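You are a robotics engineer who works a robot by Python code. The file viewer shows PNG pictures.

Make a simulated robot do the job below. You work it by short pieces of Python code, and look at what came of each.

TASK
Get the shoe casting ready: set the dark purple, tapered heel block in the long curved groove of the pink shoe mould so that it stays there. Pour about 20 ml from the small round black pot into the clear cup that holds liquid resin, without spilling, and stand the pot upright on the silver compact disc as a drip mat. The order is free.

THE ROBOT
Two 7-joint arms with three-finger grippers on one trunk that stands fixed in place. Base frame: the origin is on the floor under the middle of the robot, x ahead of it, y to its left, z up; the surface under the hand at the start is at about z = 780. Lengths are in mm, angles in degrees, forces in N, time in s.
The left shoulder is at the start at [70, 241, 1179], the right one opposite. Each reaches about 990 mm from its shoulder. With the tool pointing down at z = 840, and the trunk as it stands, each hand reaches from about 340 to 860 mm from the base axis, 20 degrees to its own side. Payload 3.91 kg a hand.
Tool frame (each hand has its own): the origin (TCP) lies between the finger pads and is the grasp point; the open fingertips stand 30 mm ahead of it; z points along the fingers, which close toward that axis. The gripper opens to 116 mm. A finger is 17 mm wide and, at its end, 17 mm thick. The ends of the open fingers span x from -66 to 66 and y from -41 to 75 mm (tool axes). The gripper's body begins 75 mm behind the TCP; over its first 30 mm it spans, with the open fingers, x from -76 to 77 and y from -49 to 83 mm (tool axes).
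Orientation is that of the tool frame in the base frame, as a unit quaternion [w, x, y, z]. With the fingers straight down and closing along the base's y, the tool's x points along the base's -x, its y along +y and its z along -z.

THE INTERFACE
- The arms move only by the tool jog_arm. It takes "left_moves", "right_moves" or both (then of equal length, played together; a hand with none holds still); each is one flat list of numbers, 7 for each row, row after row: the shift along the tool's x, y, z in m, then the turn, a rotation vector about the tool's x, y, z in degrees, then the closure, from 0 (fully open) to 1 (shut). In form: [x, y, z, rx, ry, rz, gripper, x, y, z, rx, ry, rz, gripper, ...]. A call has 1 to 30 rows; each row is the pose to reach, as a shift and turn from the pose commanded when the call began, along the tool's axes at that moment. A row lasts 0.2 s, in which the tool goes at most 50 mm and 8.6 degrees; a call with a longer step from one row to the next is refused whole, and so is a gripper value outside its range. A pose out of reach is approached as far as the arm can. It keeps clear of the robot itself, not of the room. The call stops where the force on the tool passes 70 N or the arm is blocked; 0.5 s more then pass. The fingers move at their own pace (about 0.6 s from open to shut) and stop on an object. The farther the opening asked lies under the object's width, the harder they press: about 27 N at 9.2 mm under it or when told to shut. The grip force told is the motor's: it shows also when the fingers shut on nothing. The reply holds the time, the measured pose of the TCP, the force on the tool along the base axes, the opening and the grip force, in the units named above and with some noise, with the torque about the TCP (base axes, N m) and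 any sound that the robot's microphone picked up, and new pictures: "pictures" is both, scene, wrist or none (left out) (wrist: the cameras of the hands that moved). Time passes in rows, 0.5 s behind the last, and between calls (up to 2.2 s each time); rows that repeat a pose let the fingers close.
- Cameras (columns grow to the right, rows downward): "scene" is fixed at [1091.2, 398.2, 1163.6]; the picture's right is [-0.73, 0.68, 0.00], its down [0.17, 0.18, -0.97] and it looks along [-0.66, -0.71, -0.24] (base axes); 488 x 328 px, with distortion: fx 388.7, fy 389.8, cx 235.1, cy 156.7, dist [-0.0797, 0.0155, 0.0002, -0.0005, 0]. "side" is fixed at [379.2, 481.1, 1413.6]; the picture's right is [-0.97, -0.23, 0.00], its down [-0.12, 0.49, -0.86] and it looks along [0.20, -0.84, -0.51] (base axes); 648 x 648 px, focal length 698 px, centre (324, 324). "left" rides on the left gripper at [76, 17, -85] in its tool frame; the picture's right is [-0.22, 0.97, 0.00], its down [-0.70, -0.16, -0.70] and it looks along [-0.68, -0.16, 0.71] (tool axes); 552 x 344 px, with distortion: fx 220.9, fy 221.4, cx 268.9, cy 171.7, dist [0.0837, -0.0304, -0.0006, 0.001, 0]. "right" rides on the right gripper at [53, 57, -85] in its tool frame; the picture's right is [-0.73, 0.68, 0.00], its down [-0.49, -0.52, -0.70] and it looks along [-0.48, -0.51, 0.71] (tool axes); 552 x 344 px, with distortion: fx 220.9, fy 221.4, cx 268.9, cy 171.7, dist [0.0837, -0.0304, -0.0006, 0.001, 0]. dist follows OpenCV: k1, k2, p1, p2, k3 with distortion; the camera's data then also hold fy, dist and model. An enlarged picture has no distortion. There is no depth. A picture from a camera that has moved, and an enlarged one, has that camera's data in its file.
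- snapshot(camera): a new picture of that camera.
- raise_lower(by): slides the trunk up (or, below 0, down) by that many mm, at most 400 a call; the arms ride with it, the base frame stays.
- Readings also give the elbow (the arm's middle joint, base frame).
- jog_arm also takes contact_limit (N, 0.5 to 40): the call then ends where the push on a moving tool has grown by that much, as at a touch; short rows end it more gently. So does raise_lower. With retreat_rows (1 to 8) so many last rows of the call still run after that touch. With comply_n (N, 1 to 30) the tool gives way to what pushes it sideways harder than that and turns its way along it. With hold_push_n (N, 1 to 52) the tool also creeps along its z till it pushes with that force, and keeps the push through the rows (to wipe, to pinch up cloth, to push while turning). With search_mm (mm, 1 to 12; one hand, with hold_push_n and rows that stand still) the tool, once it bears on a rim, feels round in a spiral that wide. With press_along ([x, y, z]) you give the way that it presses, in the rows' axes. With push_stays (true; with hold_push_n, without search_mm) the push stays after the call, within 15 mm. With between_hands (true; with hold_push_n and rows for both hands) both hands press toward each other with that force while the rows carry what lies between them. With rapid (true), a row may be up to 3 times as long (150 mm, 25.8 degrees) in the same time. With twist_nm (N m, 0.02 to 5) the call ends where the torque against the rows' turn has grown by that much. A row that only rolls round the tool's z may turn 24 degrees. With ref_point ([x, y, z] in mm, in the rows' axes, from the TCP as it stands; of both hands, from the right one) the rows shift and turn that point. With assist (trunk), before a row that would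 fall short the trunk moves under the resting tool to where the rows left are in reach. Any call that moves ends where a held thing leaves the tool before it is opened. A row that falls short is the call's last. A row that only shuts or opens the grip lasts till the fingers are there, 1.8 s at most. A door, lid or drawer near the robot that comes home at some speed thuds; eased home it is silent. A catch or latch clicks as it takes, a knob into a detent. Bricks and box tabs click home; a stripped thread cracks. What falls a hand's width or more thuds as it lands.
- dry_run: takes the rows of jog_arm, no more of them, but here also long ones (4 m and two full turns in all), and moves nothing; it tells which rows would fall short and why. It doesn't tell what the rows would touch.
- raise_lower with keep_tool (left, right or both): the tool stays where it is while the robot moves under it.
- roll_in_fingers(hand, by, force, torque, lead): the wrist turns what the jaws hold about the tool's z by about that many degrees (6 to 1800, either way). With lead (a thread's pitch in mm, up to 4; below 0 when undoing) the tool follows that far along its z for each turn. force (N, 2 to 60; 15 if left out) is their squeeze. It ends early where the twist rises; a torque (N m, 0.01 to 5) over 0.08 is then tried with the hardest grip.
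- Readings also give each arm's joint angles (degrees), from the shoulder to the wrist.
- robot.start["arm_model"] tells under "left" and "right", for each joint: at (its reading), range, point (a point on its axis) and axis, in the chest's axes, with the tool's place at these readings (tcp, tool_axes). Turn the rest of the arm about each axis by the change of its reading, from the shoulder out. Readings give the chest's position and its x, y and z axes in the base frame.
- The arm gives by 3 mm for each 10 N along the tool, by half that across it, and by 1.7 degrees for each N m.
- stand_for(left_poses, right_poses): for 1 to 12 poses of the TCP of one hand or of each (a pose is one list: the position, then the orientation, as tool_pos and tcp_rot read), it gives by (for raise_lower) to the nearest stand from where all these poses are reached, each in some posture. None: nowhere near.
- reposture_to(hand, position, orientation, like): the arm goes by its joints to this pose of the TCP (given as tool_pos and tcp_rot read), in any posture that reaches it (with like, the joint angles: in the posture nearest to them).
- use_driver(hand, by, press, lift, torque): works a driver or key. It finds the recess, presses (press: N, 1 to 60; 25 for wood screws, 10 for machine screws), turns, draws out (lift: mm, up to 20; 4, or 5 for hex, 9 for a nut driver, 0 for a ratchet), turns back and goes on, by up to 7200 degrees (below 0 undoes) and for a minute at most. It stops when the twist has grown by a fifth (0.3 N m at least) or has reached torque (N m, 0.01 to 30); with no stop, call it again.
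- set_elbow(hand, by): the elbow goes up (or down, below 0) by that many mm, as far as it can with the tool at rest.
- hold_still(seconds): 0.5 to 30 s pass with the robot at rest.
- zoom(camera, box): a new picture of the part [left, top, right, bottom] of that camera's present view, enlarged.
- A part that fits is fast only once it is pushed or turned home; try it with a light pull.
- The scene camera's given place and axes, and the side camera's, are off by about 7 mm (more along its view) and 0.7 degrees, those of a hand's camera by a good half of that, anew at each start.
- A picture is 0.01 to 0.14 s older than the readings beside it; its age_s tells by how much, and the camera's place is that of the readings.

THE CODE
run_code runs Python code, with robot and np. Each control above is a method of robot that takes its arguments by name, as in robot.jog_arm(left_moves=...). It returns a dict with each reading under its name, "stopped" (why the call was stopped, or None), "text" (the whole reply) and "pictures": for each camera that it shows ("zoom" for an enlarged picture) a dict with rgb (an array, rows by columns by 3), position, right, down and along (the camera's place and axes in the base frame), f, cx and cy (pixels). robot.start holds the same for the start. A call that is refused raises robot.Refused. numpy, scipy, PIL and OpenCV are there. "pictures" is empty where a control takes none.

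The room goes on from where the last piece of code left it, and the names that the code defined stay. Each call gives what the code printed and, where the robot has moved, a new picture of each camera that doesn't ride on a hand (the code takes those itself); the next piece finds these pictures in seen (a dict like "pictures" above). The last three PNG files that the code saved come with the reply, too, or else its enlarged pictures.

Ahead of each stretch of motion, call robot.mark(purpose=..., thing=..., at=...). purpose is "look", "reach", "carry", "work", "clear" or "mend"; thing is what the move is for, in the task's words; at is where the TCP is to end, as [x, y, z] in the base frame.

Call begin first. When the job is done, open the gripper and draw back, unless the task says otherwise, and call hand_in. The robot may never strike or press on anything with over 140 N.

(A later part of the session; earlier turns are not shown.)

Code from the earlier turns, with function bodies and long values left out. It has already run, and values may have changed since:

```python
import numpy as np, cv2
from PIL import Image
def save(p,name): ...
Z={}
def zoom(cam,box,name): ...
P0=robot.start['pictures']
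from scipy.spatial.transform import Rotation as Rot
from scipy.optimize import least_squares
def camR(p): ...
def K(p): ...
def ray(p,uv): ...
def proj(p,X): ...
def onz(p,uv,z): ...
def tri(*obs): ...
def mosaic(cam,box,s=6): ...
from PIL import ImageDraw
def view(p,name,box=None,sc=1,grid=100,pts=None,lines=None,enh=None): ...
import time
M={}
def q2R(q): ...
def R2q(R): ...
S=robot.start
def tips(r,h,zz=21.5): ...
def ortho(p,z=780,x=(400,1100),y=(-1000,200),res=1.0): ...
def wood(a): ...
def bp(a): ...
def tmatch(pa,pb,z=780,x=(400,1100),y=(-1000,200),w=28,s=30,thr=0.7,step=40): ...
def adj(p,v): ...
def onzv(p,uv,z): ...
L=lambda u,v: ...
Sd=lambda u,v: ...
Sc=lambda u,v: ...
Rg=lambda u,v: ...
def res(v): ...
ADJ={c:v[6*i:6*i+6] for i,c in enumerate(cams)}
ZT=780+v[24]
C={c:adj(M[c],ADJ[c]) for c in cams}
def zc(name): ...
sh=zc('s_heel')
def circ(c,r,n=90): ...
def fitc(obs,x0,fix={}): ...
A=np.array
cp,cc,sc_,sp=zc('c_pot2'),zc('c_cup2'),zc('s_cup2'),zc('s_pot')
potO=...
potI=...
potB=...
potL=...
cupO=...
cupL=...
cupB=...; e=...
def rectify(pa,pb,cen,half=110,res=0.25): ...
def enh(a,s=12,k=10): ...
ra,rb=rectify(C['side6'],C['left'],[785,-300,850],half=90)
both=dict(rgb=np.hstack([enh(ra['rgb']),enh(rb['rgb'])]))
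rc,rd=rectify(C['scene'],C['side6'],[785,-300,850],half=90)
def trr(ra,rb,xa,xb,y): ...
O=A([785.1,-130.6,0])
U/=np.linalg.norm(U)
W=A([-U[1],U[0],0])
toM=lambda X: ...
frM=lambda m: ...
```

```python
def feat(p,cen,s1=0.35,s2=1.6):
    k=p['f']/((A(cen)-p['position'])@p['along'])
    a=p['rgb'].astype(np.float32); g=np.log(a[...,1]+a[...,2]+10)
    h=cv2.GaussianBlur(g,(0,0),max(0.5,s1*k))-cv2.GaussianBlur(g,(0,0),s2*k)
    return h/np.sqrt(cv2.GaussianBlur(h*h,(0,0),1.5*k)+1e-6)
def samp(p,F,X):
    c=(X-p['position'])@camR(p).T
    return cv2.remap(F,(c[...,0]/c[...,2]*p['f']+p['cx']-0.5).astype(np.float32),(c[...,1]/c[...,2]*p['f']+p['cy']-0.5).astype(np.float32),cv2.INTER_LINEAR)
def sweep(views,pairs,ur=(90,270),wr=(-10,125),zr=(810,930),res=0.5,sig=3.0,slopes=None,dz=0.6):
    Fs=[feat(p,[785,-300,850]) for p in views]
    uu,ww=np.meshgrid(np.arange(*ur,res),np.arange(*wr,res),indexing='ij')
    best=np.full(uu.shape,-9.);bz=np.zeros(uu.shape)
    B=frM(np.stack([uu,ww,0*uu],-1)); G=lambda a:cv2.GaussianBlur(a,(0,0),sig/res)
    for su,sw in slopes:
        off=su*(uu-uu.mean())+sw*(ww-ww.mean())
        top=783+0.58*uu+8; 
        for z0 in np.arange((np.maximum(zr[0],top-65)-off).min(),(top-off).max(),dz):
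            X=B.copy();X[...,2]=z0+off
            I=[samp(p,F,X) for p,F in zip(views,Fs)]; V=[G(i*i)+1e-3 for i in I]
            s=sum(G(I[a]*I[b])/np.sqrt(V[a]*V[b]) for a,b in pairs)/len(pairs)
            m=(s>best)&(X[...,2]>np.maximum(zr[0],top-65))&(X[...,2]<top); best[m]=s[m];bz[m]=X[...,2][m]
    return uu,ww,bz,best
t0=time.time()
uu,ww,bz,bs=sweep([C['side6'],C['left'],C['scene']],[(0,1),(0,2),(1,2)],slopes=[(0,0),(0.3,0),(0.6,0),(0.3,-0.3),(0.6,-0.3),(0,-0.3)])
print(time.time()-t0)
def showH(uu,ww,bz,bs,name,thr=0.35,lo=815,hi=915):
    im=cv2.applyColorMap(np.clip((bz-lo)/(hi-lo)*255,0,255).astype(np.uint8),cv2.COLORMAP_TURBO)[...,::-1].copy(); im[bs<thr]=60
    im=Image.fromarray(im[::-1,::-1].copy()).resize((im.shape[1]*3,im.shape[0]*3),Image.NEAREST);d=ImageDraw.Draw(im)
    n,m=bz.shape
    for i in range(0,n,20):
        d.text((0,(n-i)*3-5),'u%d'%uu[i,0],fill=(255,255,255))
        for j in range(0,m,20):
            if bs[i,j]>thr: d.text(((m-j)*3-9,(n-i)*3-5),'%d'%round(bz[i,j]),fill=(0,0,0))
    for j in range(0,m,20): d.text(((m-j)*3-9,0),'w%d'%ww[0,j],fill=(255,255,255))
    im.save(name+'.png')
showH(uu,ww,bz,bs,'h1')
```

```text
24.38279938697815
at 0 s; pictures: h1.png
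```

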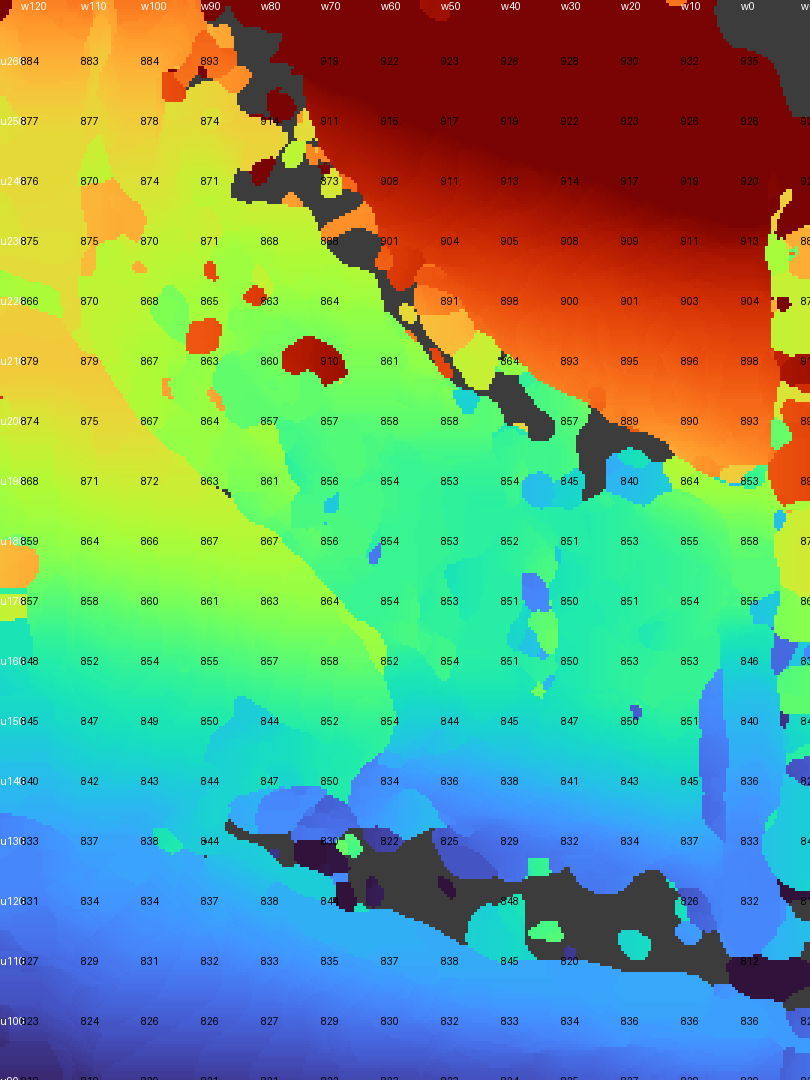

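```python
def wallsweep(views,pairs,wr=(-5,70),zr=(840,905),res=0.4,sig=2.5,slopes=[(a,b) for a in(0,0.3,0.6,0.9) for b in (-0.3,0,0.3,0.6)]):
    Fs=[feat(p,[785,-300,850],0.4,2.0) for p in views]
    zz,w_=np.meshgrid(np.arange(*zr,res),np.arange(*wr,res),indexing='ij')
    best=np.full(zz.shape,-9.);bu=np.zeros(zz.shape);G=lambda a:cv2.GaussianBlur(a,(0,0),sig/res)
    for sw,sz in slopes:
        off=sw*(w_-30)+sz*(zz-870)
        for u0 in np.arange(165,245,0.5):
            X=frM(np.stack([u0+off,w_,zz],-1))
            I=[samp(p,F,X) for p,F in zip(views,Fs)]; V=[G(i*i)+1e-3 for i in I]
            s=sum(G(I[a]*I[b])/np.sqrt(V[a]*V[b]) for a,b in pairs)/len(pairs)
            m=(s>best)&(abs(u0+off-(190+0.45*w_))<20); best[m]=s[m];bu[m]=(u0+off)[m]
    return zz,w_,bu,best
zz,w_,bu,bsw=wallsweep([C['side6'],C['scene']],[(0,1)])
print('w   ',' '.join('%7.0f'%x for x in w_[0,::12]))
for i in range(zz.shape[0]-1,0,-10): print('%4.0f'%zz[i,0],' '.join('%3.0f/%.1f'%(a,b) if b>0.55 else '   -   ' for a,b in zip(bu[i,::12],bsw[i,::12])))
zoom('scene',[135,172,216,226],'c_heel'); ch=zc('c_heel')
def heelmesh(bx=29,by=33.5,tx=17.5,ty=19,hs=11,H=62.5):
    ring=lambda a,b,z:A([[a,b,z],[-a,b,z],[-a,-b,z],[a,-b,z],[a,b,z]],float)
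    r=[ring(bx,by,0),ring(bx,by,hs),ring(tx,ty,H)]
    return r+[A([q[i] for q in r]) for i in range(4)]
HC=A([549.7,-429.6,ZT])
gam=lambda a:(255*(a/255.)**0.6).astype(np.uint8)
view(ch,'v1',sc=2.5,grid=0,pts=proj(ch,np.vstack([m[:4] for m in heelmesh()[:3]])+HC),enh=gam)
view(sh,'v2',box=[160,120,500,500],sc=3,grid=0,pts=proj(sh,np.vstack([m[:4] for m in heelmesh()[:3]])+HC),enh=gam)
r=robot.zoom(camera='right',box=[240,0,332,57])['pictures']['zoom']; rh=adj(r,ADJ['right'])
view(rh,'v3',sc=2,grid=0,pts=proj(rh,np.vstack([m[:4] for m in heelmesh()[:3]])+HC),enh=gam)
```

```text
w         -5      -0       5       9      14      19      24      29      33      38      43      48      53      57      62      67
 905 168/0.8    -    176/0.7 196/0.8 200/0.8 188/0.7 221/0.6 196/0.6 225/0.7 227/0.8 229/0.8 230/0.8 230/0.8 230/0.7 206/0.6 209/0.7
 901 168/0.6    -    196/0.6 198/0.7 216/0.7 218/0.7 221/0.7 222/0.7 223/0.6 188/0.6 193/0.6 227/0.7 227/0.7 231/0.6    -       -   
 897 205/0.6    -    208/0.7 209/0.8 180/0.6 214/0.7 191/0.7 215/0.7 217/0.7 219/0.8 220/0.7 222/0.6 224/0.6 226/0.6    -       -   
 893    -       -    190/0.7 181/0.7 199/0.6 210/0.6 202/0.8 206/0.7 209/0.8 210/0.7 210/0.6 204/0.6    -       -    223/0.6    -   
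 889 194/0.7 194/0.7 195/0.8 198/0.8 199/0.9 200/0.9 202/0.8 204/0.8 207/0.8 210/0.7    -       -    218/0.6    -       -       -   
 885 173/0.7 191/0.7 192/0.9 195/0.7 198/0.8 200/0.9 201/0.8 203/0.8 206/0.7 209/0.7    -       -       -       -       -       -   
 881 170/0.7    -    191/0.7 192/0.6 197/0.7 199/0.9 201/0.8 203/0.8 205/0.7 189/0.6 192/0.6 221/0.6    -       -       -    213/0.7
 877 168/0.8 191/0.8 191/0.8 175/0.7 188/0.6 199/0.8 200/0.8 202/0.9 194/0.8 197/0.7    -       -       -       -       -    240/0.8
 873 188/0.9 190/0.9 190/0.8 192/0.6 194/0.6 197/0.7 200/0.8 202/0.9 205/0.8 222/0.7    -       -       -       -       -    238/0.8
 869 189/0.7 189/0.9 189/0.8 190/0.8 192/0.7 218/0.6 200/0.7 202/0.9 204/0.9 217/0.6    -       -       -    225/0.6    -    235/0.6
 865 188/0.6 187/0.8 188/0.9 189/0.9 178/0.6    -    214/0.7 217/0.8 204/0.8 206/0.6    -       -       -       -    213/0.7 218/0.8
 861 184/0.7 184/0.8 185/0.8 187/0.9 189/0.7 209/0.6 213/0.7 201/0.7 204/0.7    -       -    210/0.6    -    207/0.7 211/0.8 215/0.8
 857 196/0.6    -    174/0.7 187/0.8 186/0.8 210/0.6 212/0.7 201/0.9 204/0.8 205/0.7 209/0.7 197/0.6 200/0.7 204/0.8 210/0.7    -   
 853 168/0.6    -    174/0.6 187/0.6 184/0.6 184/0.7 185/0.7 200/0.6 203/0.8 206/0.9 208/0.8 211/0.7 215/0.7 219/0.6 238/0.7 235/0.7
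 849    -       -    176/0.7 189/0.6    -    210/0.6 212/0.6 214/0.6 219/0.7 207/0.8 208/0.7 210/0.7 213/0.7 226/0.7 214/0.6 217/0.8
 845    -    194/0.6 173/0.7 175/0.7 193/0.7 199/0.6    -       -    196/0.7 205/0.7 207/0.7 208/0.6 212/0.7 215/0.7 221/0.7 221/0.7
 841 197/0.8 194/0.6 198/0.8 201/0.8 196/0.8 200/0.8 182/0.6 194/0.6 195/0.6 223/0.6 205/0.6 207/0.6 218/0.8 222/0.8 222/0.7 227/0.7
c_heel {'position': array([1091.2,  398.2, 1163.6]), 'right': array([-0.73,  0.68,  0.  ]), 'down': array([ 0.17,  0.18, -0.97]), 'along': array([-0.66, -0.71, -0.24]), 'f': 2321.6, 'cx': 602.0, 'cy': -89.9, 'age_s': 0.042} (327, 488, 3)
at 0 s; pictures: v1.png, v2.png, v3.png
```

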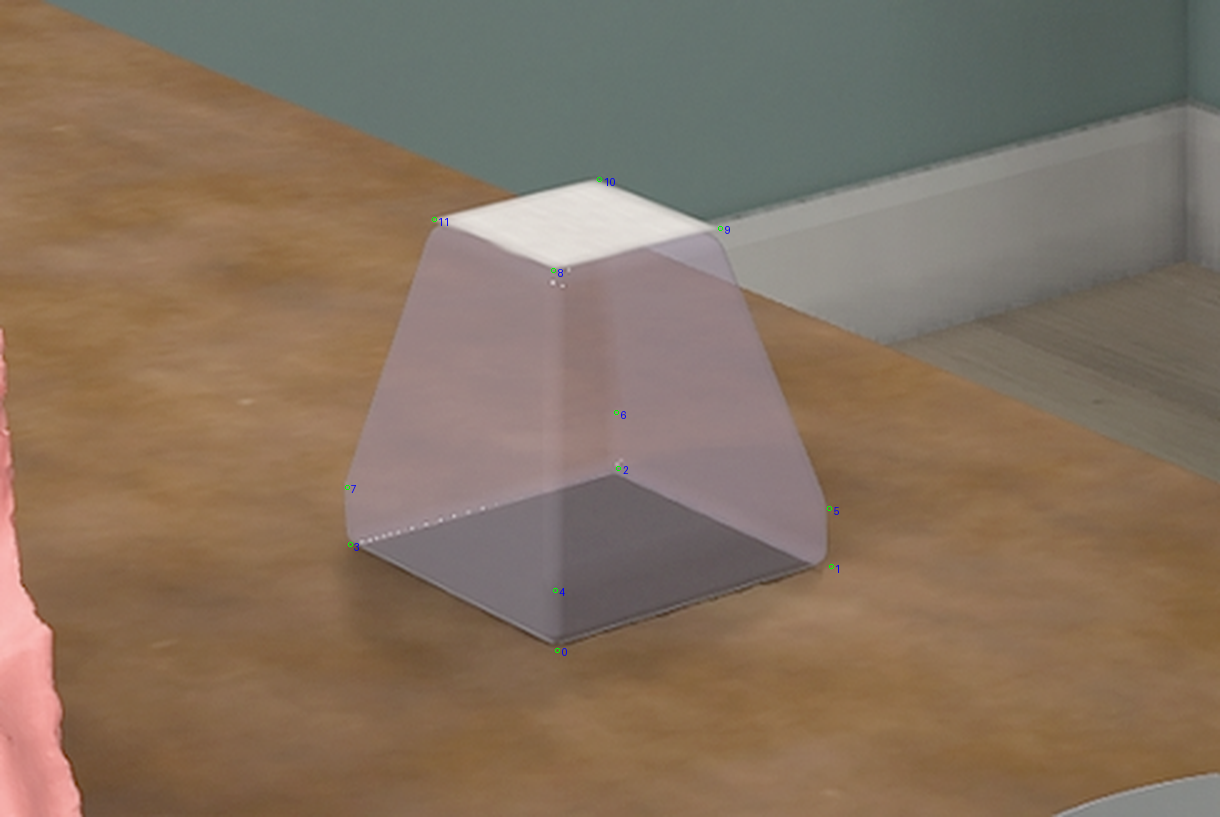

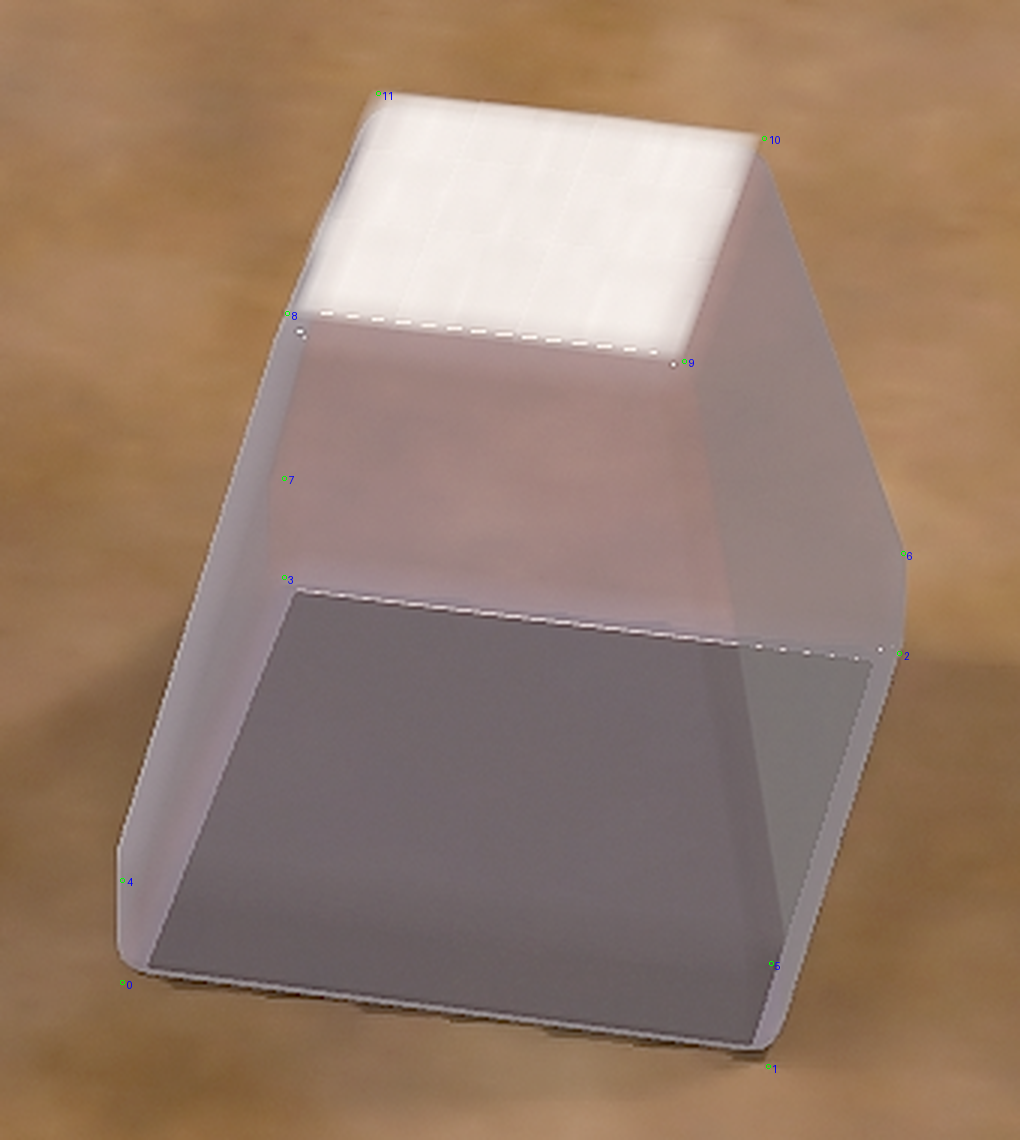

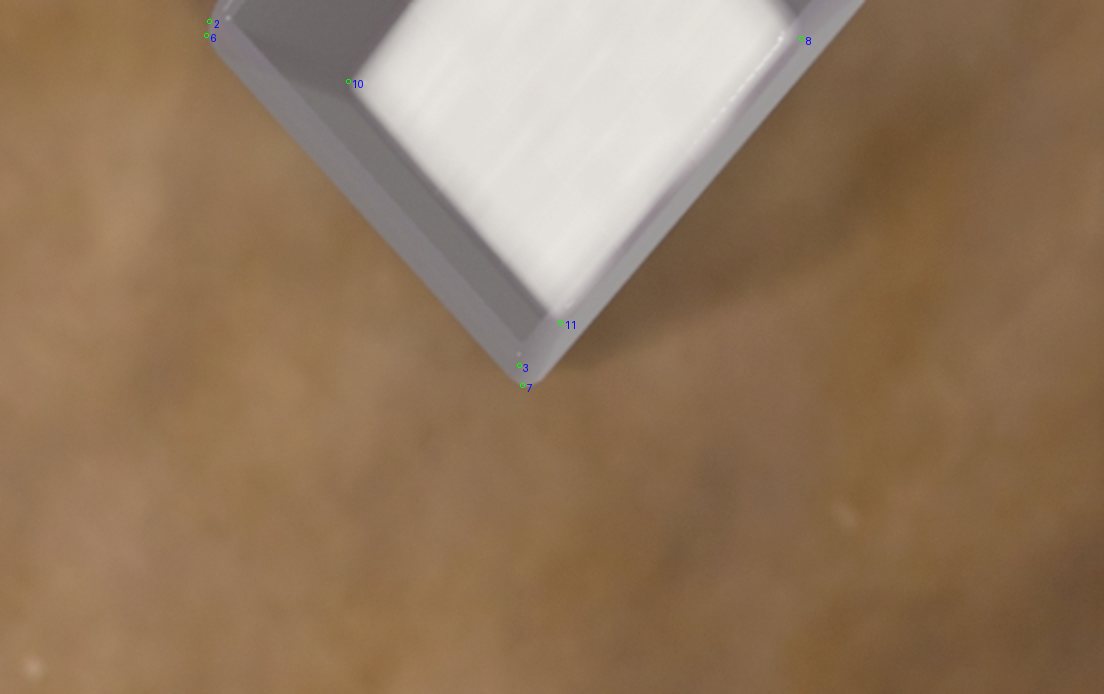

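```python
from scipy import ndimage as ndi
from scipy.optimize import minimize
from scipy.interpolate import griddata
wallu=lambda w:np.interp(w,[-10,5,14,16,19,29,38,43,48,53,57,65,72,78,90,125],[187,187,188,192,198,201.5,206,208,211,215,219,231,244,262,278,300])
triu=lambda w:np.interp(w,[60,61,64,68,77,89,101,109,116],[150,160,165,170,180,190,200,209,212])
lipu=lambda w:np.interp(w,[-10,20,41,66,92,100],[103,104,108,115,124,130])
floor=(uu<wallu(ww)-1)&(uu>lipu(ww))&~((ww>60)&(uu<triu(ww)))
med=ndi.median_filter(bz,size=31)
good=(bs>0.45)&((abs(bz-med)<3)|~floor)
Hm=bz.copy()
g=good&floor&(uu<wallu(ww)-4)&(bz<880+np.maximum(0,uu-240))&~((uu<128)&(bz>834))&~((ww>58)&(uu<triu(ww)+3))
Hf=griddata((uu[g][::5],ww[g][::5]),bz[g][::5],(uu,ww),method='nearest'); Hf=ndi.gaussian_filter(ndi.median_filter(Hf,21),3)
Hm[floor]=Hf[floor]
up=uu>=wallu(ww)-1; Hm[up]=(893+0.66*(uu-200)-0.17*ww)[up]
tr=(ww>60)&(uu<triu(ww))&(uu>146); gg=tr&(bs>0.5)&(uu<triu(ww)-3)&(uu>155)&(ww<112)
cf=np.linalg.lstsq(np.c_[uu[gg],ww[gg],np.ones(gg.sum())],bz[gg],rcond=None)[0]; Hm[tr]=(cf[0]*uu+cf[1]*ww+cf[2])[tr]; print(cf)
Hm[(ww<-1)|(ww>117)]=781
showH(uu,ww,Hm,np.ones_like(Hm),'h2',lo=835,hi=895)
# points in base frame
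PM=frM(np.stack([uu,ww,Hm],-1)[::3,::3].reshape(-1,3))
wl=np.arange(0,80,1.5); PW=np.vstack([frM(np.c_[wallu(wl),wl,np.full_like(wl,z)]) for z in np.arange(856,888,2.)])
PM=np.vstack([PM,PW])
BX,BY,TX,TY,HS,HH=30,33.5,18.3,19.5,12,62.5
kx,ky=(BX-TX)/(HH-HS),(BY-TY)/(HH-HS); COMH=25.5
def sdf(P):
    x,y,z=abs(P[:,0]),abs(P[:,1]),P[:,2]
    dx=np.maximum(x-BX,(x-BX+kx*(z-HS))/np.hypot(1,kx));dy=np.maximum(y-BY,(y-BY+ky*(z-HS))/np.hypot(1,ky));dz=np.maximum(-z,z-HH)
    q=np.c_[dx,dy,dz]+2; return np.linalg.norm(np.maximum(q,0),axis=1)+np.minimum(q.max(1),0)-2
def hR(yaw,a,b): return Rot.from_rotvec(np.radians([a,b,0])).as_matrix()@Rot.from_euler('z',yaw,degrees=True).as_matrix()
def rest(u,w,yaw,free=False):
    c=frM([u,w,0]); P=PM[np.linalg.norm(PM[:,:2]-c[:2],axis=1)<(75 if free else 58)]
    def E(v):
        cc_=c+[0,0,v[0]]; y=yaw
        if free: cc_=cc_+[v[3],v[4],0]; y=yaw+v[5]
        d=sdf((P-cc_)@hR(y,v[1],v[2])+[0,0,COMH]); return v[0]+0.7*np.sum(np.minimum(d,0)**2)
    s=minimize(E,[890,0,0]+[0,0,0]*free,method='L-BFGS-B',bounds=[(860,920),(-35,35),(-35,35)]+[(-15,15),(-15,15),(-25,25)]*free); return s.x
# heel yaw: heel's y axis (long) along groove direction
for th in (10,25,40,55):
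    t=np.sin(np.radians(th))*U+np.cos(np.radians(th))*W; yaw=np.degrees(np.arctan2(t[1],t[0]))+90
    print('theta',th,'yaw',round(yaw))
    for u,w in [(162,28),(168,36),(174,42),(178,48),(184,52),(190,58),(198,66)]:
        v=rest(u,w,yaw); n=hR(yaw,v[1],v[2])[:,2]; print('  ',u,w,'comz %.1f'%v[0],'lean u %.0f w %.0f'%(np.degrees(n@U),np.degrees(n@W)))
```

```text
[  0.59  -0.13 773.46]
theta 10 yaw 61
   162 28 comz 890.8 lean u 31 w -5
   168 36 comz 895.5 lean u 34 w 3
   174 42 comz 903.1 lean u 39 w -19
   178 48 comz 896.2 lean u 21 w -23
   184 52 comz 906.0 lean u 38 w -13
   190 58 comz 911.6 lean u 39 w -19
   198 66 comz 918.8 lean u 39 w -19
theta 25 yaw 46
   162 28 comz 884.4 lean u 4 w -0
   168 36 comz 890.0 lean u 20 w -10
   174 42 comz 891.3 lean u 21 w -14
   178 48 comz 891.9 lean u 24 w -18
   184 52 comz 895.1 lean u 14 w -24
   190 58 comz 903.9 lean u 37 w -10
   198 66 comz 909.8 lean u 39 w -19
theta 40 yaw 31
   162 28 comz 884.7 lean u 7 w -4
   168 36 comz 888.4 lean u 7 w -14
   174 42 comz 897.4 lean u 20 w -28
   178 48 comz 895.4 lean u 16 w -11
   184 52 comz 905.7 lean u 20 w -28
   190 58 comz 907.7 lean u 24 w -26
   198 66 comz 909.9 lean u 29 w -24
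theta 55 yaw 16
   162 28 comz 888.2 lean u 12 w -20
   168 36 comz 896.3 lean u 27 w -15
   174 42 comz 905.9 lean u 34 w -22
   178 48 comz 909.8 lean u 39 w -19
   184 52 comz 915.2 lean u 39 w -19
   190 58 comz 918.8 lean u 39 w -19
   198 66 comz 920.0 lean u -11 w -37
at 0 s; pictures: h2.png
```

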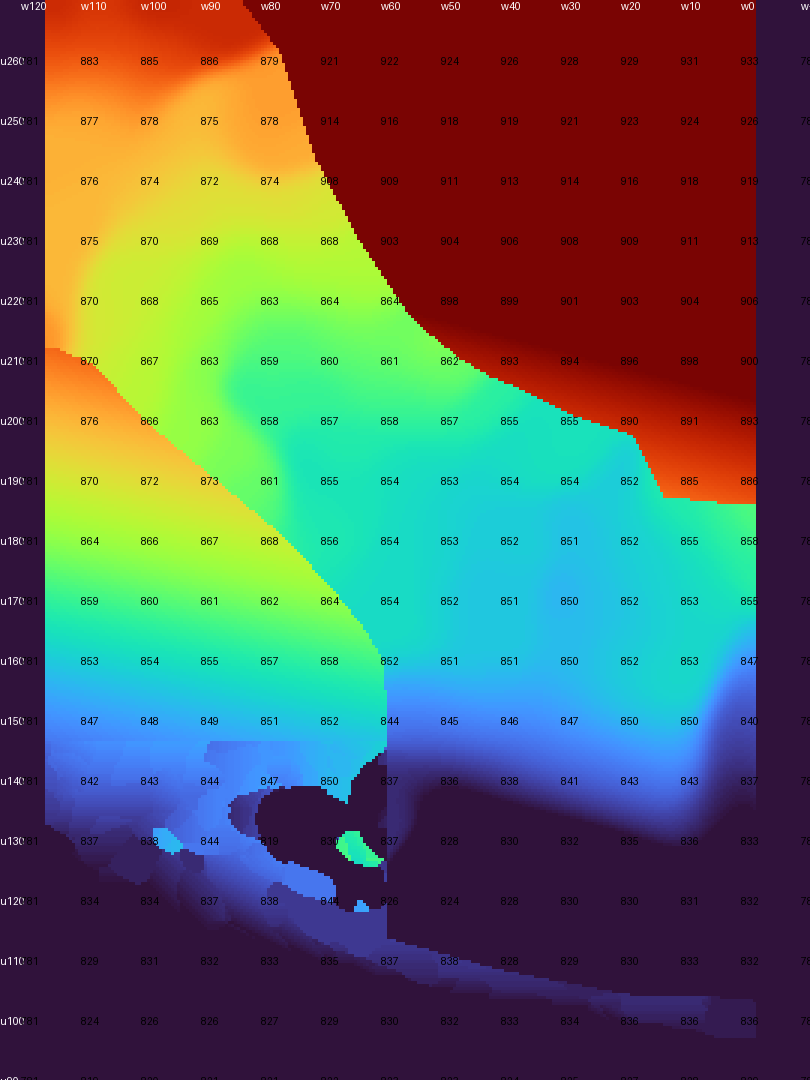

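```python
slot=A([(148,33),(152,41),(183,42),(197,50),(209,59),(229,74),(248,80),(244,72),(231,65),(219,57),(211,48),(206,38),(198,19),(190,14),(185,16),(185,24),(160,27),(151,28)],float)
mask=np.zeros(Hm.shape,np.uint8); cv2.fillPoly(mask,[np.round(np.c_[(slot[:,1]+10)*2,(slot[:,0]-90)*2]).astype(np.int32)],1)
Hs=Hm.copy(); Hs[(mask>0)&~up]=830; Hs[(uu<134)&(uu>122)&(ww>58)&(ww<72)]=828
PM=np.vstack([frM(np.stack([uu,ww,Hs],-1)[::3,::3].reshape(-1,3)),PW])
def settle(u,w,yaw,k=0.0,a0=(0,0),z0=905):
    c=frM([u,w,0]); P=PM[np.linalg.norm(PM[:,:2]-c[:2],axis=1)<80]
    def pose(v): return c+[v[3],v[4],v[0]],hR(yaw+v[5]*2,v[1]*2,v[2]*2)
    def E(v,v0):
        cc_,R=pose(v); d=sdf((P-cc_)@R+[0,0,COMH]); return v[0]+0.7*np.sum(np.minimum(d,0)**2)+0.15*np.sum((v-v0)**2)
    v=A([z0,a0[0]/2,a0[1]/2,0,0,0.])
    for i in range(60):
        vn=minimize(E,v,args=(v,),method='L-BFGS-B',options=dict(maxiter=25)).x; dl=np.linalg.norm(vn-v); v=vn
        if dl<k+0.03: break
    cc_,R=pose(v); d=sdf((P-cc_)@R+[0,0,COMH]); ct=toM(P[d<0.05])
    return cc_,R,np.unique(np.round(ct/5)*5,axis=0),i
t0=time.time(); SET={}
for th in (15,30,45,110,125):
    yaw=71-th
    for u,w in [(163,40),(170,50),(178,58),(188,70)]:
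        cc_,R,ct,i=settle(u-(4 if th>90 else 0),w,yaw,k=0.25); SET[th,u,w]=(cc_,R); n=R[:,2]
        print(th,u,w,'->',toM(cc_),'lean u %.0f w %.0f'%(np.degrees(n@U),np.degrees(n@W)),'th %.0f'%(71-np.degrees(np.arctan2(R[1,0],R[0,0]))),i,ct.astype(int).tolist())
print(time.time()-t0)
```

```text
15 163 40 -> [129.75  27.05 867.95] lean u -26 w 6 th 13 43 [[110, 0, 830], [110, 5, 830], [110, 5, 835], [110, 10, 830], [120, 60, 840], [130, 60, 835], [150, 10, 850], [150, 15, 850], [160, 55, 850]]
15 170 50 -> [163.84  48.66 882.38] lean u -6 w -24 th 8 21 [[145, 30, 845], [150, 30, 845], [160, 40, 850], [160, 45, 850], [165, 40, 850], [170, 65, 865], [170, 70, 865], [180, 25, 850]]
15 178 58 -> [172.82  47.58 882.31] lean u -2 w -25 th 7 23 [[160, 40, 850], [165, 40, 850], [165, 45, 850], [170, 65, 865], [170, 70, 865], [175, 25, 850], [175, 40, 850], [180, 25, 850], [180, 40, 850], [180, 45, 850], [185, 25, 850], [185, 45, 850], [190, 15, 885], [200, 20, 855], [200, 50, 855], [200, 55, 860]]
15 188 70 -> [172.74  47.56 882.3 ] lean u -2 w -25 th 7 45 [[160, 40, 850], [165, 40, 850], [165, 45, 850], [170, 65, 865], [170, 70, 865], [175, 25, 850], [175, 40, 850], [180, 25, 850], [180, 40, 850], [180, 45, 850], [185, 25, 850], [185, 45, 850], [190, 15, 885], [200, 20, 855], [200, 50, 855], [200, 55, 860]]
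30 163 40 -> [133.75  26.28 872.59] lean u -27 w -5 th 43 41 [[105, 20, 830], [105, 20, 835], [105, 25, 830], [105, 25, 835], [110, 20, 830], [110, 25, 830], [140, 65, 850], [150, 10, 850], [150, 15, 850], [155, 10, 850], [155, 10, 855]]
30 170 50 -> [132.    43.27 873.87] lean u -28 w -6 th 25 59 [[120, 65, 850], [135, 70, 850], [140, 65, 850], [150, 10, 850], [150, 15, 850], [155, 10, 850]]
30 178 58 -> [172.78  47.57 882.3 ] lean u -2 w -25 th 7 32 [[160, 40, 850], [165, 40, 850], [165, 45, 850], [170, 65, 865], [170, 70, 865], [175, 25, 850], [175, 40, 850], [180, 25, 850], [180, 40, 850], [180, 45, 850], [185, 25, 850], [185, 45, 850], [190, 15, 885], [200, 20, 855], [200, 50, 855], [200, 55, 860]]
30 188 70 -> [172.78  47.57 882.3 ] lean u -2 w -25 th 7 53 [[160, 40, 850], [165, 40, 850], [165, 45, 850], [170, 65, 865], [170, 70, 865], [175, 25, 850], [175, 40, 850], [180, 25, 850], [180, 40, 850], [180, 45, 850], [185, 25, 850], [185, 45, 850], [190, 15, 885], [200, 20, 855], [200, 50, 855], [200, 55, 860]]
45 163 40 -> [134.1   24.25 872.48] lean u -27 w -4 th 46 44 [[105, 20, 830], [105, 20, 835], [105, 25, 830], [105, 25, 835], [110, 20, 830], [110, 25, 830], [145, 60, 850], [150, 10, 850], [150, 15, 850], [155, 10, 850], [155, 10, 855]]
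45 170 50 -> [131.26  42.1  873.31] lean u -28 w -6 th 29 59 [[105, 30, 835], [120, 65, 850], [135, 70, 850], [140, 65, 850], [150, 10, 850], [150, 15, 850], [155, 10, 850]]
45 178 58 -> [143.92  50.1  878.86] lean u -22 w -6 th 25 59 [[135, 70, 850], [140, 65, 850], [155, 20, 850], [165, 65, 860], [170, 65, 865], [170, 70, 865]]
45 188 70 -> [172.69  47.55 882.29] lean u -2 w -25 th 7 59 [[160, 40, 850], [165, 40, 850], [165, 45, 850], [170, 65, 865], [170, 70, 865], [175, 25, 850], [175, 40, 850], [180, 25, 850], [180, 40, 850], [180, 45, 850], [185, 25, 850], [185, 45, 850], [200, 20, 855], [200, 50, 855], [200, 55, 860]]
110 163 40 -> [133.64  29.11 870.37] lean u -22 w 6 th 109 38 [[105, 10, 835], [105, 15, 835], [120, 65, 850], [150, 10, 850], [150, 15, 850], [155, 10, 855], [155, 15, 850], [160, 50, 850]]
110 170 50 -> [140.4   49.88 876.81] lean u -22 w -8 th 101 40 [[120, 65, 850], [135, 70, 850], [140, 65, 850], [150, 25, 850], [155, 25, 850], [165, 65, 860]]
110 178 58 -> [168.12  44.69 880.78] lean u -2 w -25 th 97 27 [[150, 30, 845], [160, 40, 850], [165, 40, 850], [165, 45, 850], [170, 45, 850], [170, 65, 865], [170, 70, 865], [175, 25, 850], [175, 40, 850], [180, 25, 850], [180, 40, 850], [180, 45, 850], [185, 45, 850], [190, 15, 885], [200, 20, 855]]
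110 188 70 -> [168.12  44.69 880.78] lean u -2 w -25 th 96 48 [[150, 30, 845], [160, 40, 850], [165, 40, 850], [165, 45, 850], [170, 45, 850], [170, 65, 865], [170, 70, 865], [175, 25, 850], [175, 40, 850], [180, 25, 850], [180, 40, 850], [180, 45, 850], [185, 45, 850], [190, 15, 885], [200, 20, 855]]
125 163 40 -> [121.31  25.82 868.94] lean u -17 w 2 th 134 59 [[100, 20, 835], [110, 45, 835], [110, 50, 835], [110, 50, 840], [120, 65, 850], [155, 10, 850], [155, 10, 855], [155, 15, 850], [155, 15, 855]]
125 170 50 -> [132.67  38.02 873.68] lean u -29 w -6 th 111 59 [[105, 30, 835], [120, 65, 850], [135, 70, 850], [140, 65, 850], [150, 10, 850], [150, 15, 850]]
125 178 58 -> [168.12  44.69 880.78] lean u -2 w -25 th 97 38 [[150, 30, 845], [160, 40, 850], [165, 40, 850], [165, 45, 850], [170, 45, 850], [170, 65, 865], [170, 70, 865], [175, 25, 850], [175, 40, 850], [180, 25, 850], [180, 40, 850], [180, 45, 850], [185, 45, 850], [190, 15, 885], [200, 20, 855]]
125 188 70 -> [168.13  44.69 880.78] lean u -2 w -25 th 97 52 [[150, 30, 845], [160, 40, 850], [165, 40, 850], [165, 45, 850], [170, 45, 850], [170, 65, 865], [170, 70, 865], [175, 25, 850], [175, 40, 850], [180, 25, 850], [180, 40, 850], [180, 45, 850], [185, 45, 850], [190, 15, 885], [200, 20, 855]]
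81.17878437042236
at 0 s; pictures: none, as the robot has not moved
```

```python
from scipy.spatial.transform import Slerp
def Rdown(psi):
    a=np.radians(psi); y=A([np.cos(a),np.sin(a),0]); z=A([0,0,-1.]); return np.c_[np.cross(y,z),y,z]
def lean(beta,deg):
    a=np.radians(beta); return Rot.from_rotvec(np.radians(deg)*A([-np.sin(a),np.cos(a),0])).as_matrix()
clos=lambda w:float(np.clip(1-w/116,0,1))
cur=dict(p=A(S['right_tool_pos']),R=q2R(S['right_tcp_rot']),w=116.)
def rows(poses,c=None):
    c=c or cur; out=[]
    for p,R,w in poses:
        out+=list(c['R'].T@(A(p)-c['p'])/1000)+list(np.degrees(Rot.from_matrix(c['R'].T@R).as_rotvec()))+[clos(w)]
    return [float(x) for x in out]
def seq(psi,beta):
    b=A([np.cos(np.radians(beta)),np.sin(np.radians(beta)),0]); cup=A([529.3,-60.4,0])
    return [([550,-432.6,843],Rdown(90.5),80),([550,-432.6,950],Rdown(90.5),50),([765,-305,960],lean(150,14)@Rdown(146),50),([765,-305,920],lean(150,14)@Rdown(146),50),
     ([755,-295,970],lean(150,14)@Rdown(146),70),([779,-80,900],Rdown(psi),80),([779,-80,826],Rdown(psi),80),([765,-80,900],Rdown(psi),50),
     (cup-b*30+[90,0,905],lean(beta,15)@Rdown(psi),50),(cup-b*30+[0,0,900],lean(beta,33)@Rdown(psi),50),(cup-b*20+[0,0,900],lean(beta,75)@Rdown(psi),50),(cup-b*30+[0,0,900],lean(beta,33)@Rdown(psi),50),([553.6,-222,900],Rdown(psi),50),([553.6,-222,827],Rdown(psi),50)]
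for psi,beta in [(90,270),(70,250),(50,230),(260,200)]:
    r=robot.dry_run(right_moves=rows(seq(psi,beta))); print(psi,beta,r['text'])
```

```text
90 270 right hand would fall short: row 10, 11, 12, 13 (row 10: joint 3, 7 at its end (1 is at the shoulder); short by 61.0 mm and 14.0 degrees; another posture of the arm reaches the last pose; with assist the robot looks for a place from which the rows are in reach)
70 250 right hand would fall short: row 6, 7, 8, 9, 10, 11, 12, 13, 14 (row 6: joint 3, 7 at its end (1 is at the shoulder); short by 7.0 mm and 2.0 degrees; another posture of the arm reaches the last pose; with assist the robot looks for a place from which the rows are in reach)
50 230 right hand would fall short: row 6, 7, 8, 9, 10, 11, 12, 13, 14 (row 6: joint 3, 7 at its end (1 is at the shoulder); short by 42.0 mm and 18.0 degrees; another posture of the arm reaches the last pose; with assist the robot looks for a place from which the rows are in reach)
260 200 every row is in reach
at 0 s; pictures: scene, side
```

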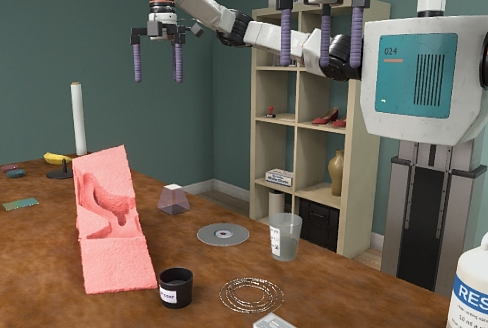

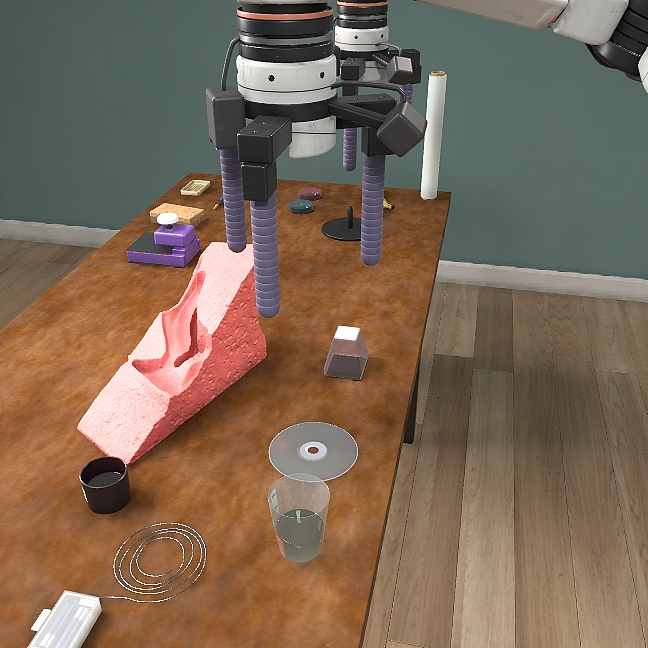

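```python
AM=S['arm_model']['right']; CP=A(S['chest position']); CA=A(S['chest axes']).T
def fk(q):
    R=np.eye(3);t=np.zeros(3);pts=[];axs=[]
    for i in range(7):
        p=A(AM['point'][i]);a=A(AM['axis'][i]);a=a/np.linalg.norm(a); pts.append(CP+CA@(R@p+t));axs.append(CA@R@a)
        Ri=Rot.from_rotvec(a*np.radians(q[i]-AM['at'][i])).as_matrix(); t=t+R@(p-Ri@p);R=R@Ri
    return CP+CA@(R@A(AM['tcp'])+t),CA@R@A(AM['tool_axes']).T,A(pts),A(axs)
def track(q,poses,n=25):
    q=A(q,float);out=[]
    for p,R,w in poses:
        for k in range(n+5):
            P,Rc,pts,ax=fk(q); e=np.r_[(A(p)-P)/300,Rot.from_matrix(R@Rc.T).as_rotvec()]/max(1,n-k)
            J=np.vstack([np.cross(ax,P-pts).T/300,ax.T]); q=q+np.degrees(J.T@np.linalg.solve(J@J.T+1e-4*np.eye(6),e))
        out.append((q.copy(),fk(q)[2][3],np.linalg.svd(J)[1][-1]))
    return out
for psi,beta in [(120,300),(135,315),(150,330),(270,210),(300,240),(320,260)]:
    r=robot.dry_run(right_moves=rows(seq(psi,beta))); print(psi,beta,r['text'])
    for i,o in enumerate(track(S['right_joint angles'],seq(psi,beta))):
        if i in (6,9,10,13): print('   ',i,o[0].round(),o[1].round(),round(o[2],2))
```

```text
120 300 every row is in reach
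    6 [ 87.   6.  69.  39.  79.  89. 155.] [ 440. -250. 1148.] 0.19
    9 [ 86.  42.  83. 103.  93.  78. 181.] [ 366. -465. 1151.] 0.42
    10 [ 64.  43.  96.  86. 125.  87. 145.] [ 335. -472. 1055.] 0.37
    13 [ 95.  51.  66. 108.  63.  83. 183.] [ 327. -510. 1189.] 0.46
135 315 every row is in reach
    6 [ 87.   6.  68.  39.  80.  88. 140.] [ 440. -250. 1149.] 0.19
    9 [ 88.  38.  80.  99.  95.  86. 163.] [ 381. -445. 1163.] 0.43
    10 [ 72.  35.  87.  76. 120. 106. 130.] [ 375. -429. 1077.] 0.33
    13 [ 97.  50.  64. 108.  64.  82. 169.] [ 328. -509. 1194.] 0.45
150 330 every row is in reach
    6 [ 88.   6.  67.  39.  81.  88. 126.] [ 441. -249. 1150.] 0.19
    9 [ 92.  34.  76.  95.  96.  94. 145.] [ 395. -421. 1179.] 0.42
    10 [ 79.  26.  76.  66. 113. 126. 110.] [ 408. -376. 1103.] 0.27
    13 [ 98.  50.  62. 108.  65.  80. 154.] [ 330. -507. 1199.] 0.45
270 210 right hand would fall short: row 9, 10, 11, 12, 13 (row 9: joint 3, 7 at its end (1 is at the shoulder); short by 56.0 mm and 163.0 degrees; another posture of the arm reaches the last pose; with assist the robot looks for a place from which the rows are in reach)
    6 [89.  5. 63. 39. 86. 86.  6.] [ 441. -246. 1157.] 0.19
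    9 [103.  41.  63. 124.  38.  61.  82.] [ 365. -462. 1229.] 0.35
    10 [ 75.  53.  66. 132. -44.  63. 116.] [ 306. -519. 1102.] 0.37
    13 [106.  46.  52. 108.  73.  73.  37.] [ 338. -492. 1236.] 0.41
300 240 right hand would fall short: row 6, 7, 8, 9, 10, 11, 12, 13, 14 (row 6: joint 3, 7 at its end (1 is at the shoulder); short by 127.0 mm and 115.0 degrees; another posture of the arm reaches the last pose; with assist the robot looks for a place from which the rows are in reach)
    6 [ 89.   5.  62.  39.  87.  86. -24.] [ 441. -245. 1158.] 0.19
    9 [ 97.  47.  69. 120.  62.  49.  37.] [ 346. -490. 1199.] 0.29
    10 [ 50.  62.  99. 123.  25.   5.  63.] [ 230. -553. 1053.] 0.16
    13 [106.  46.  52. 108.  73.  73.   7.] [ 338. -493. 1235.] 0.41
320 260 right hand would fall short: row 6, 7, 8, 9, 10, 11, 12, 13, 14 (row 6: joint 3, 7 at its end (1 is at the shoulder); short by 118.0 mm and 96.0 degrees; another posture of the arm reaches the last pose; with assist the robot looks for a place from which the rows are in reach)
    6 [ 89.   5.  62.  39.  88.  86. -44.] [ 441. -245. 1159.] 0.19
    9 [ 94.  47.  73. 115.  82.  51.   1.] [ 345. -491. 1186.] 0.31
    10 [ 50.  59. 105. 112. 133.  31. -61.] [ 243. -542. 1042.] 0.27
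    13 [105.  47.  54. 108.  71.  74. -14.] [ 336. -496. 1227.] 0.42
at 0 s; pictures: scene, side
```

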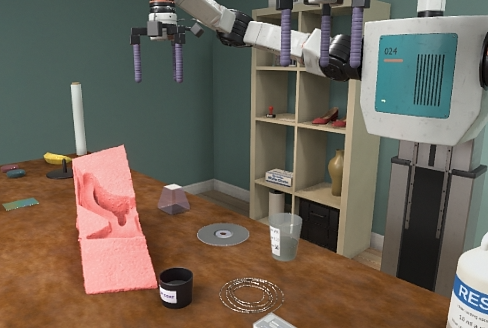

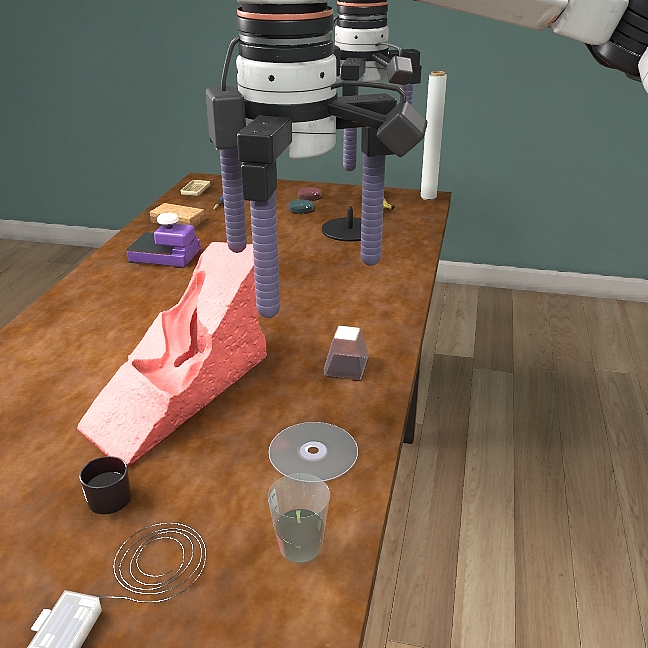

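```python
from scipy.interpolate import BSpline
def path(wps,v=200,om=35,c=None,ramp=0.5,n=None):
    """smooth B-spline through control poses (ends exact), eased in time"""
    c=c or cur; wps=[(c['p'],c['R'],c['w'])]+list(wps); R0=c['R']
    X=A([np.r_[p,Rot.from_matrix(R@R0.T).as_rotvec(),w] for p,R,w in wps]); k=min(2,len(X)-1)
    sp=BSpline(np.r_[[0]*k,np.linspace(0,1,len(X)-k+1),[1]*k],X,k); s=np.linspace(0,1,800); Y=sp(s)
    dt=np.maximum(np.maximum(np.linalg.norm(np.diff(Y[:,:3],axis=0),axis=1)/v,np.degrees(np.linalg.norm(np.diff(Y[:,3:6],axis=0),axis=1))/om),1e-7)
    cum=np.r_[0,np.cumsum(dt)]; n=n or int(np.ceil((cum[-1]+ramp)/0.2)); Tt=n*0.2; rp=min(ramp,Tt/2)
    tt=np.linspace(0,Tt,n*20+1); vel=np.clip(np.minimum(tt,Tt-tt)/rp,0,1); pr=np.r_[0,np.cumsum((vel[1:]+vel[:-1]))]; pr=pr/pr[-1]*cum[-1]
    Y=sp(np.interp(pr[20::20],cum,s)); return [(y[:3],Rot.from_rotvec(y[3:6]).as_matrix()@R0,y[6]) for y in Y]
def brief(r):
    print('stopped:',r['stopped']); 
    for k in ['t','right_tool_pos','right_tcp_rot','right_contact_force','right_ft_torque','right_width','right_grasp_force','right_joint angles','right_elbow','chest position']: print(' ',k,r.get(k))
    for l in r['text'].splitlines():
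        if not l.startswith(('left_','right_','t:','trunk','chest')): print('  >',l)
def go(poses,**kw):
    global last
    kw.setdefault('pictures','none'); r=robot.jog_arm(right_moves=rows(poses),**kw); last=r; brief(r)
    p,R,w=poses[-1]; pm,Rm=A(r['right_tool_pos']),q2R(r['right_tcp_rot'])
    print('  err',pm-p,np.degrees(Rot.from_matrix(Rm@R.T).as_rotvec()))
    if r['stopped']: cur.update(p=pm,R=Rm,w=w)
    else: cur.update(p=A(p,float),R=R,w=w)
    return r
def look(cam,X,name,s=6):
    p=adj(P0[cam],ADJ[cam]); H,Wd=p['rgb'].shape[:2]; u,v=proj(p,X)[0]; w,h=int(Wd/s),int(H/s)
    l=int(np.clip(u-w/2,0,Wd-w));t=int(np.clip(v-h/2,0,H-h))
    q=adj(robot.zoom(camera=cam,box=[l,t,l+w,t+h])['pictures']['zoom'],ADJ[cam]); Z[name]=q; return q
R00=q2R(S['right_tcp_rot'])
def handcam(p,R=None):
    R=cur['R'] if R is None else R; D=R@R00.T; return adj(p,np.r_[D@ADJ['right'][:3],D@ADJ['right'][3:]])
G=A([550.0,-433.2,843.0]); RG=Rdown(90.5)
pp=path([([550,-433.2,960],RG,80),(G,RG,80)],v=200,ramp=0.7)
print(len(pp))
robot.mark(purpose='reach',thing='dark purple tapered heel block',at=G.tolist())
r=go(pp)
for cam,sc in (('side',1.5),('scene',2)):
    q=look(cam,[550,-430,825],cam+'_a',s=4.5); view(q,'v_'+cam,sc=sc,grid=0,pts=proj(q,tips(r,'right')))
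```

```text
12
stopped: None
  t 4.7
  right_tool_pos [549.0, -433.2, 843.4]
  right_tcp_rot [-0.001, -0.004, 1.0, 0.0]
  right_contact_force [-0.4, -0.3, 0.1]
  right_ft_torque [-0.02, 0.0, -0.02]
  right_width 80.9
  right_grasp_force 0.0
  right_joint angles [44.6, 71.2, 128.9, 103.3, 41.7, 107.3, 172.9]
  right_elbow [184.7, -583.7, 1091.5]
  chest position [4.1, -2.9, 1177.2]
  > right joints allow a turn about the tool's z of: [0.0, -350.0]
  err [-1.   0.   0.4] [-0.    0.11 -0.04]
at 5 s; pictures: scene, side, v_side.png, v_scene.png
```

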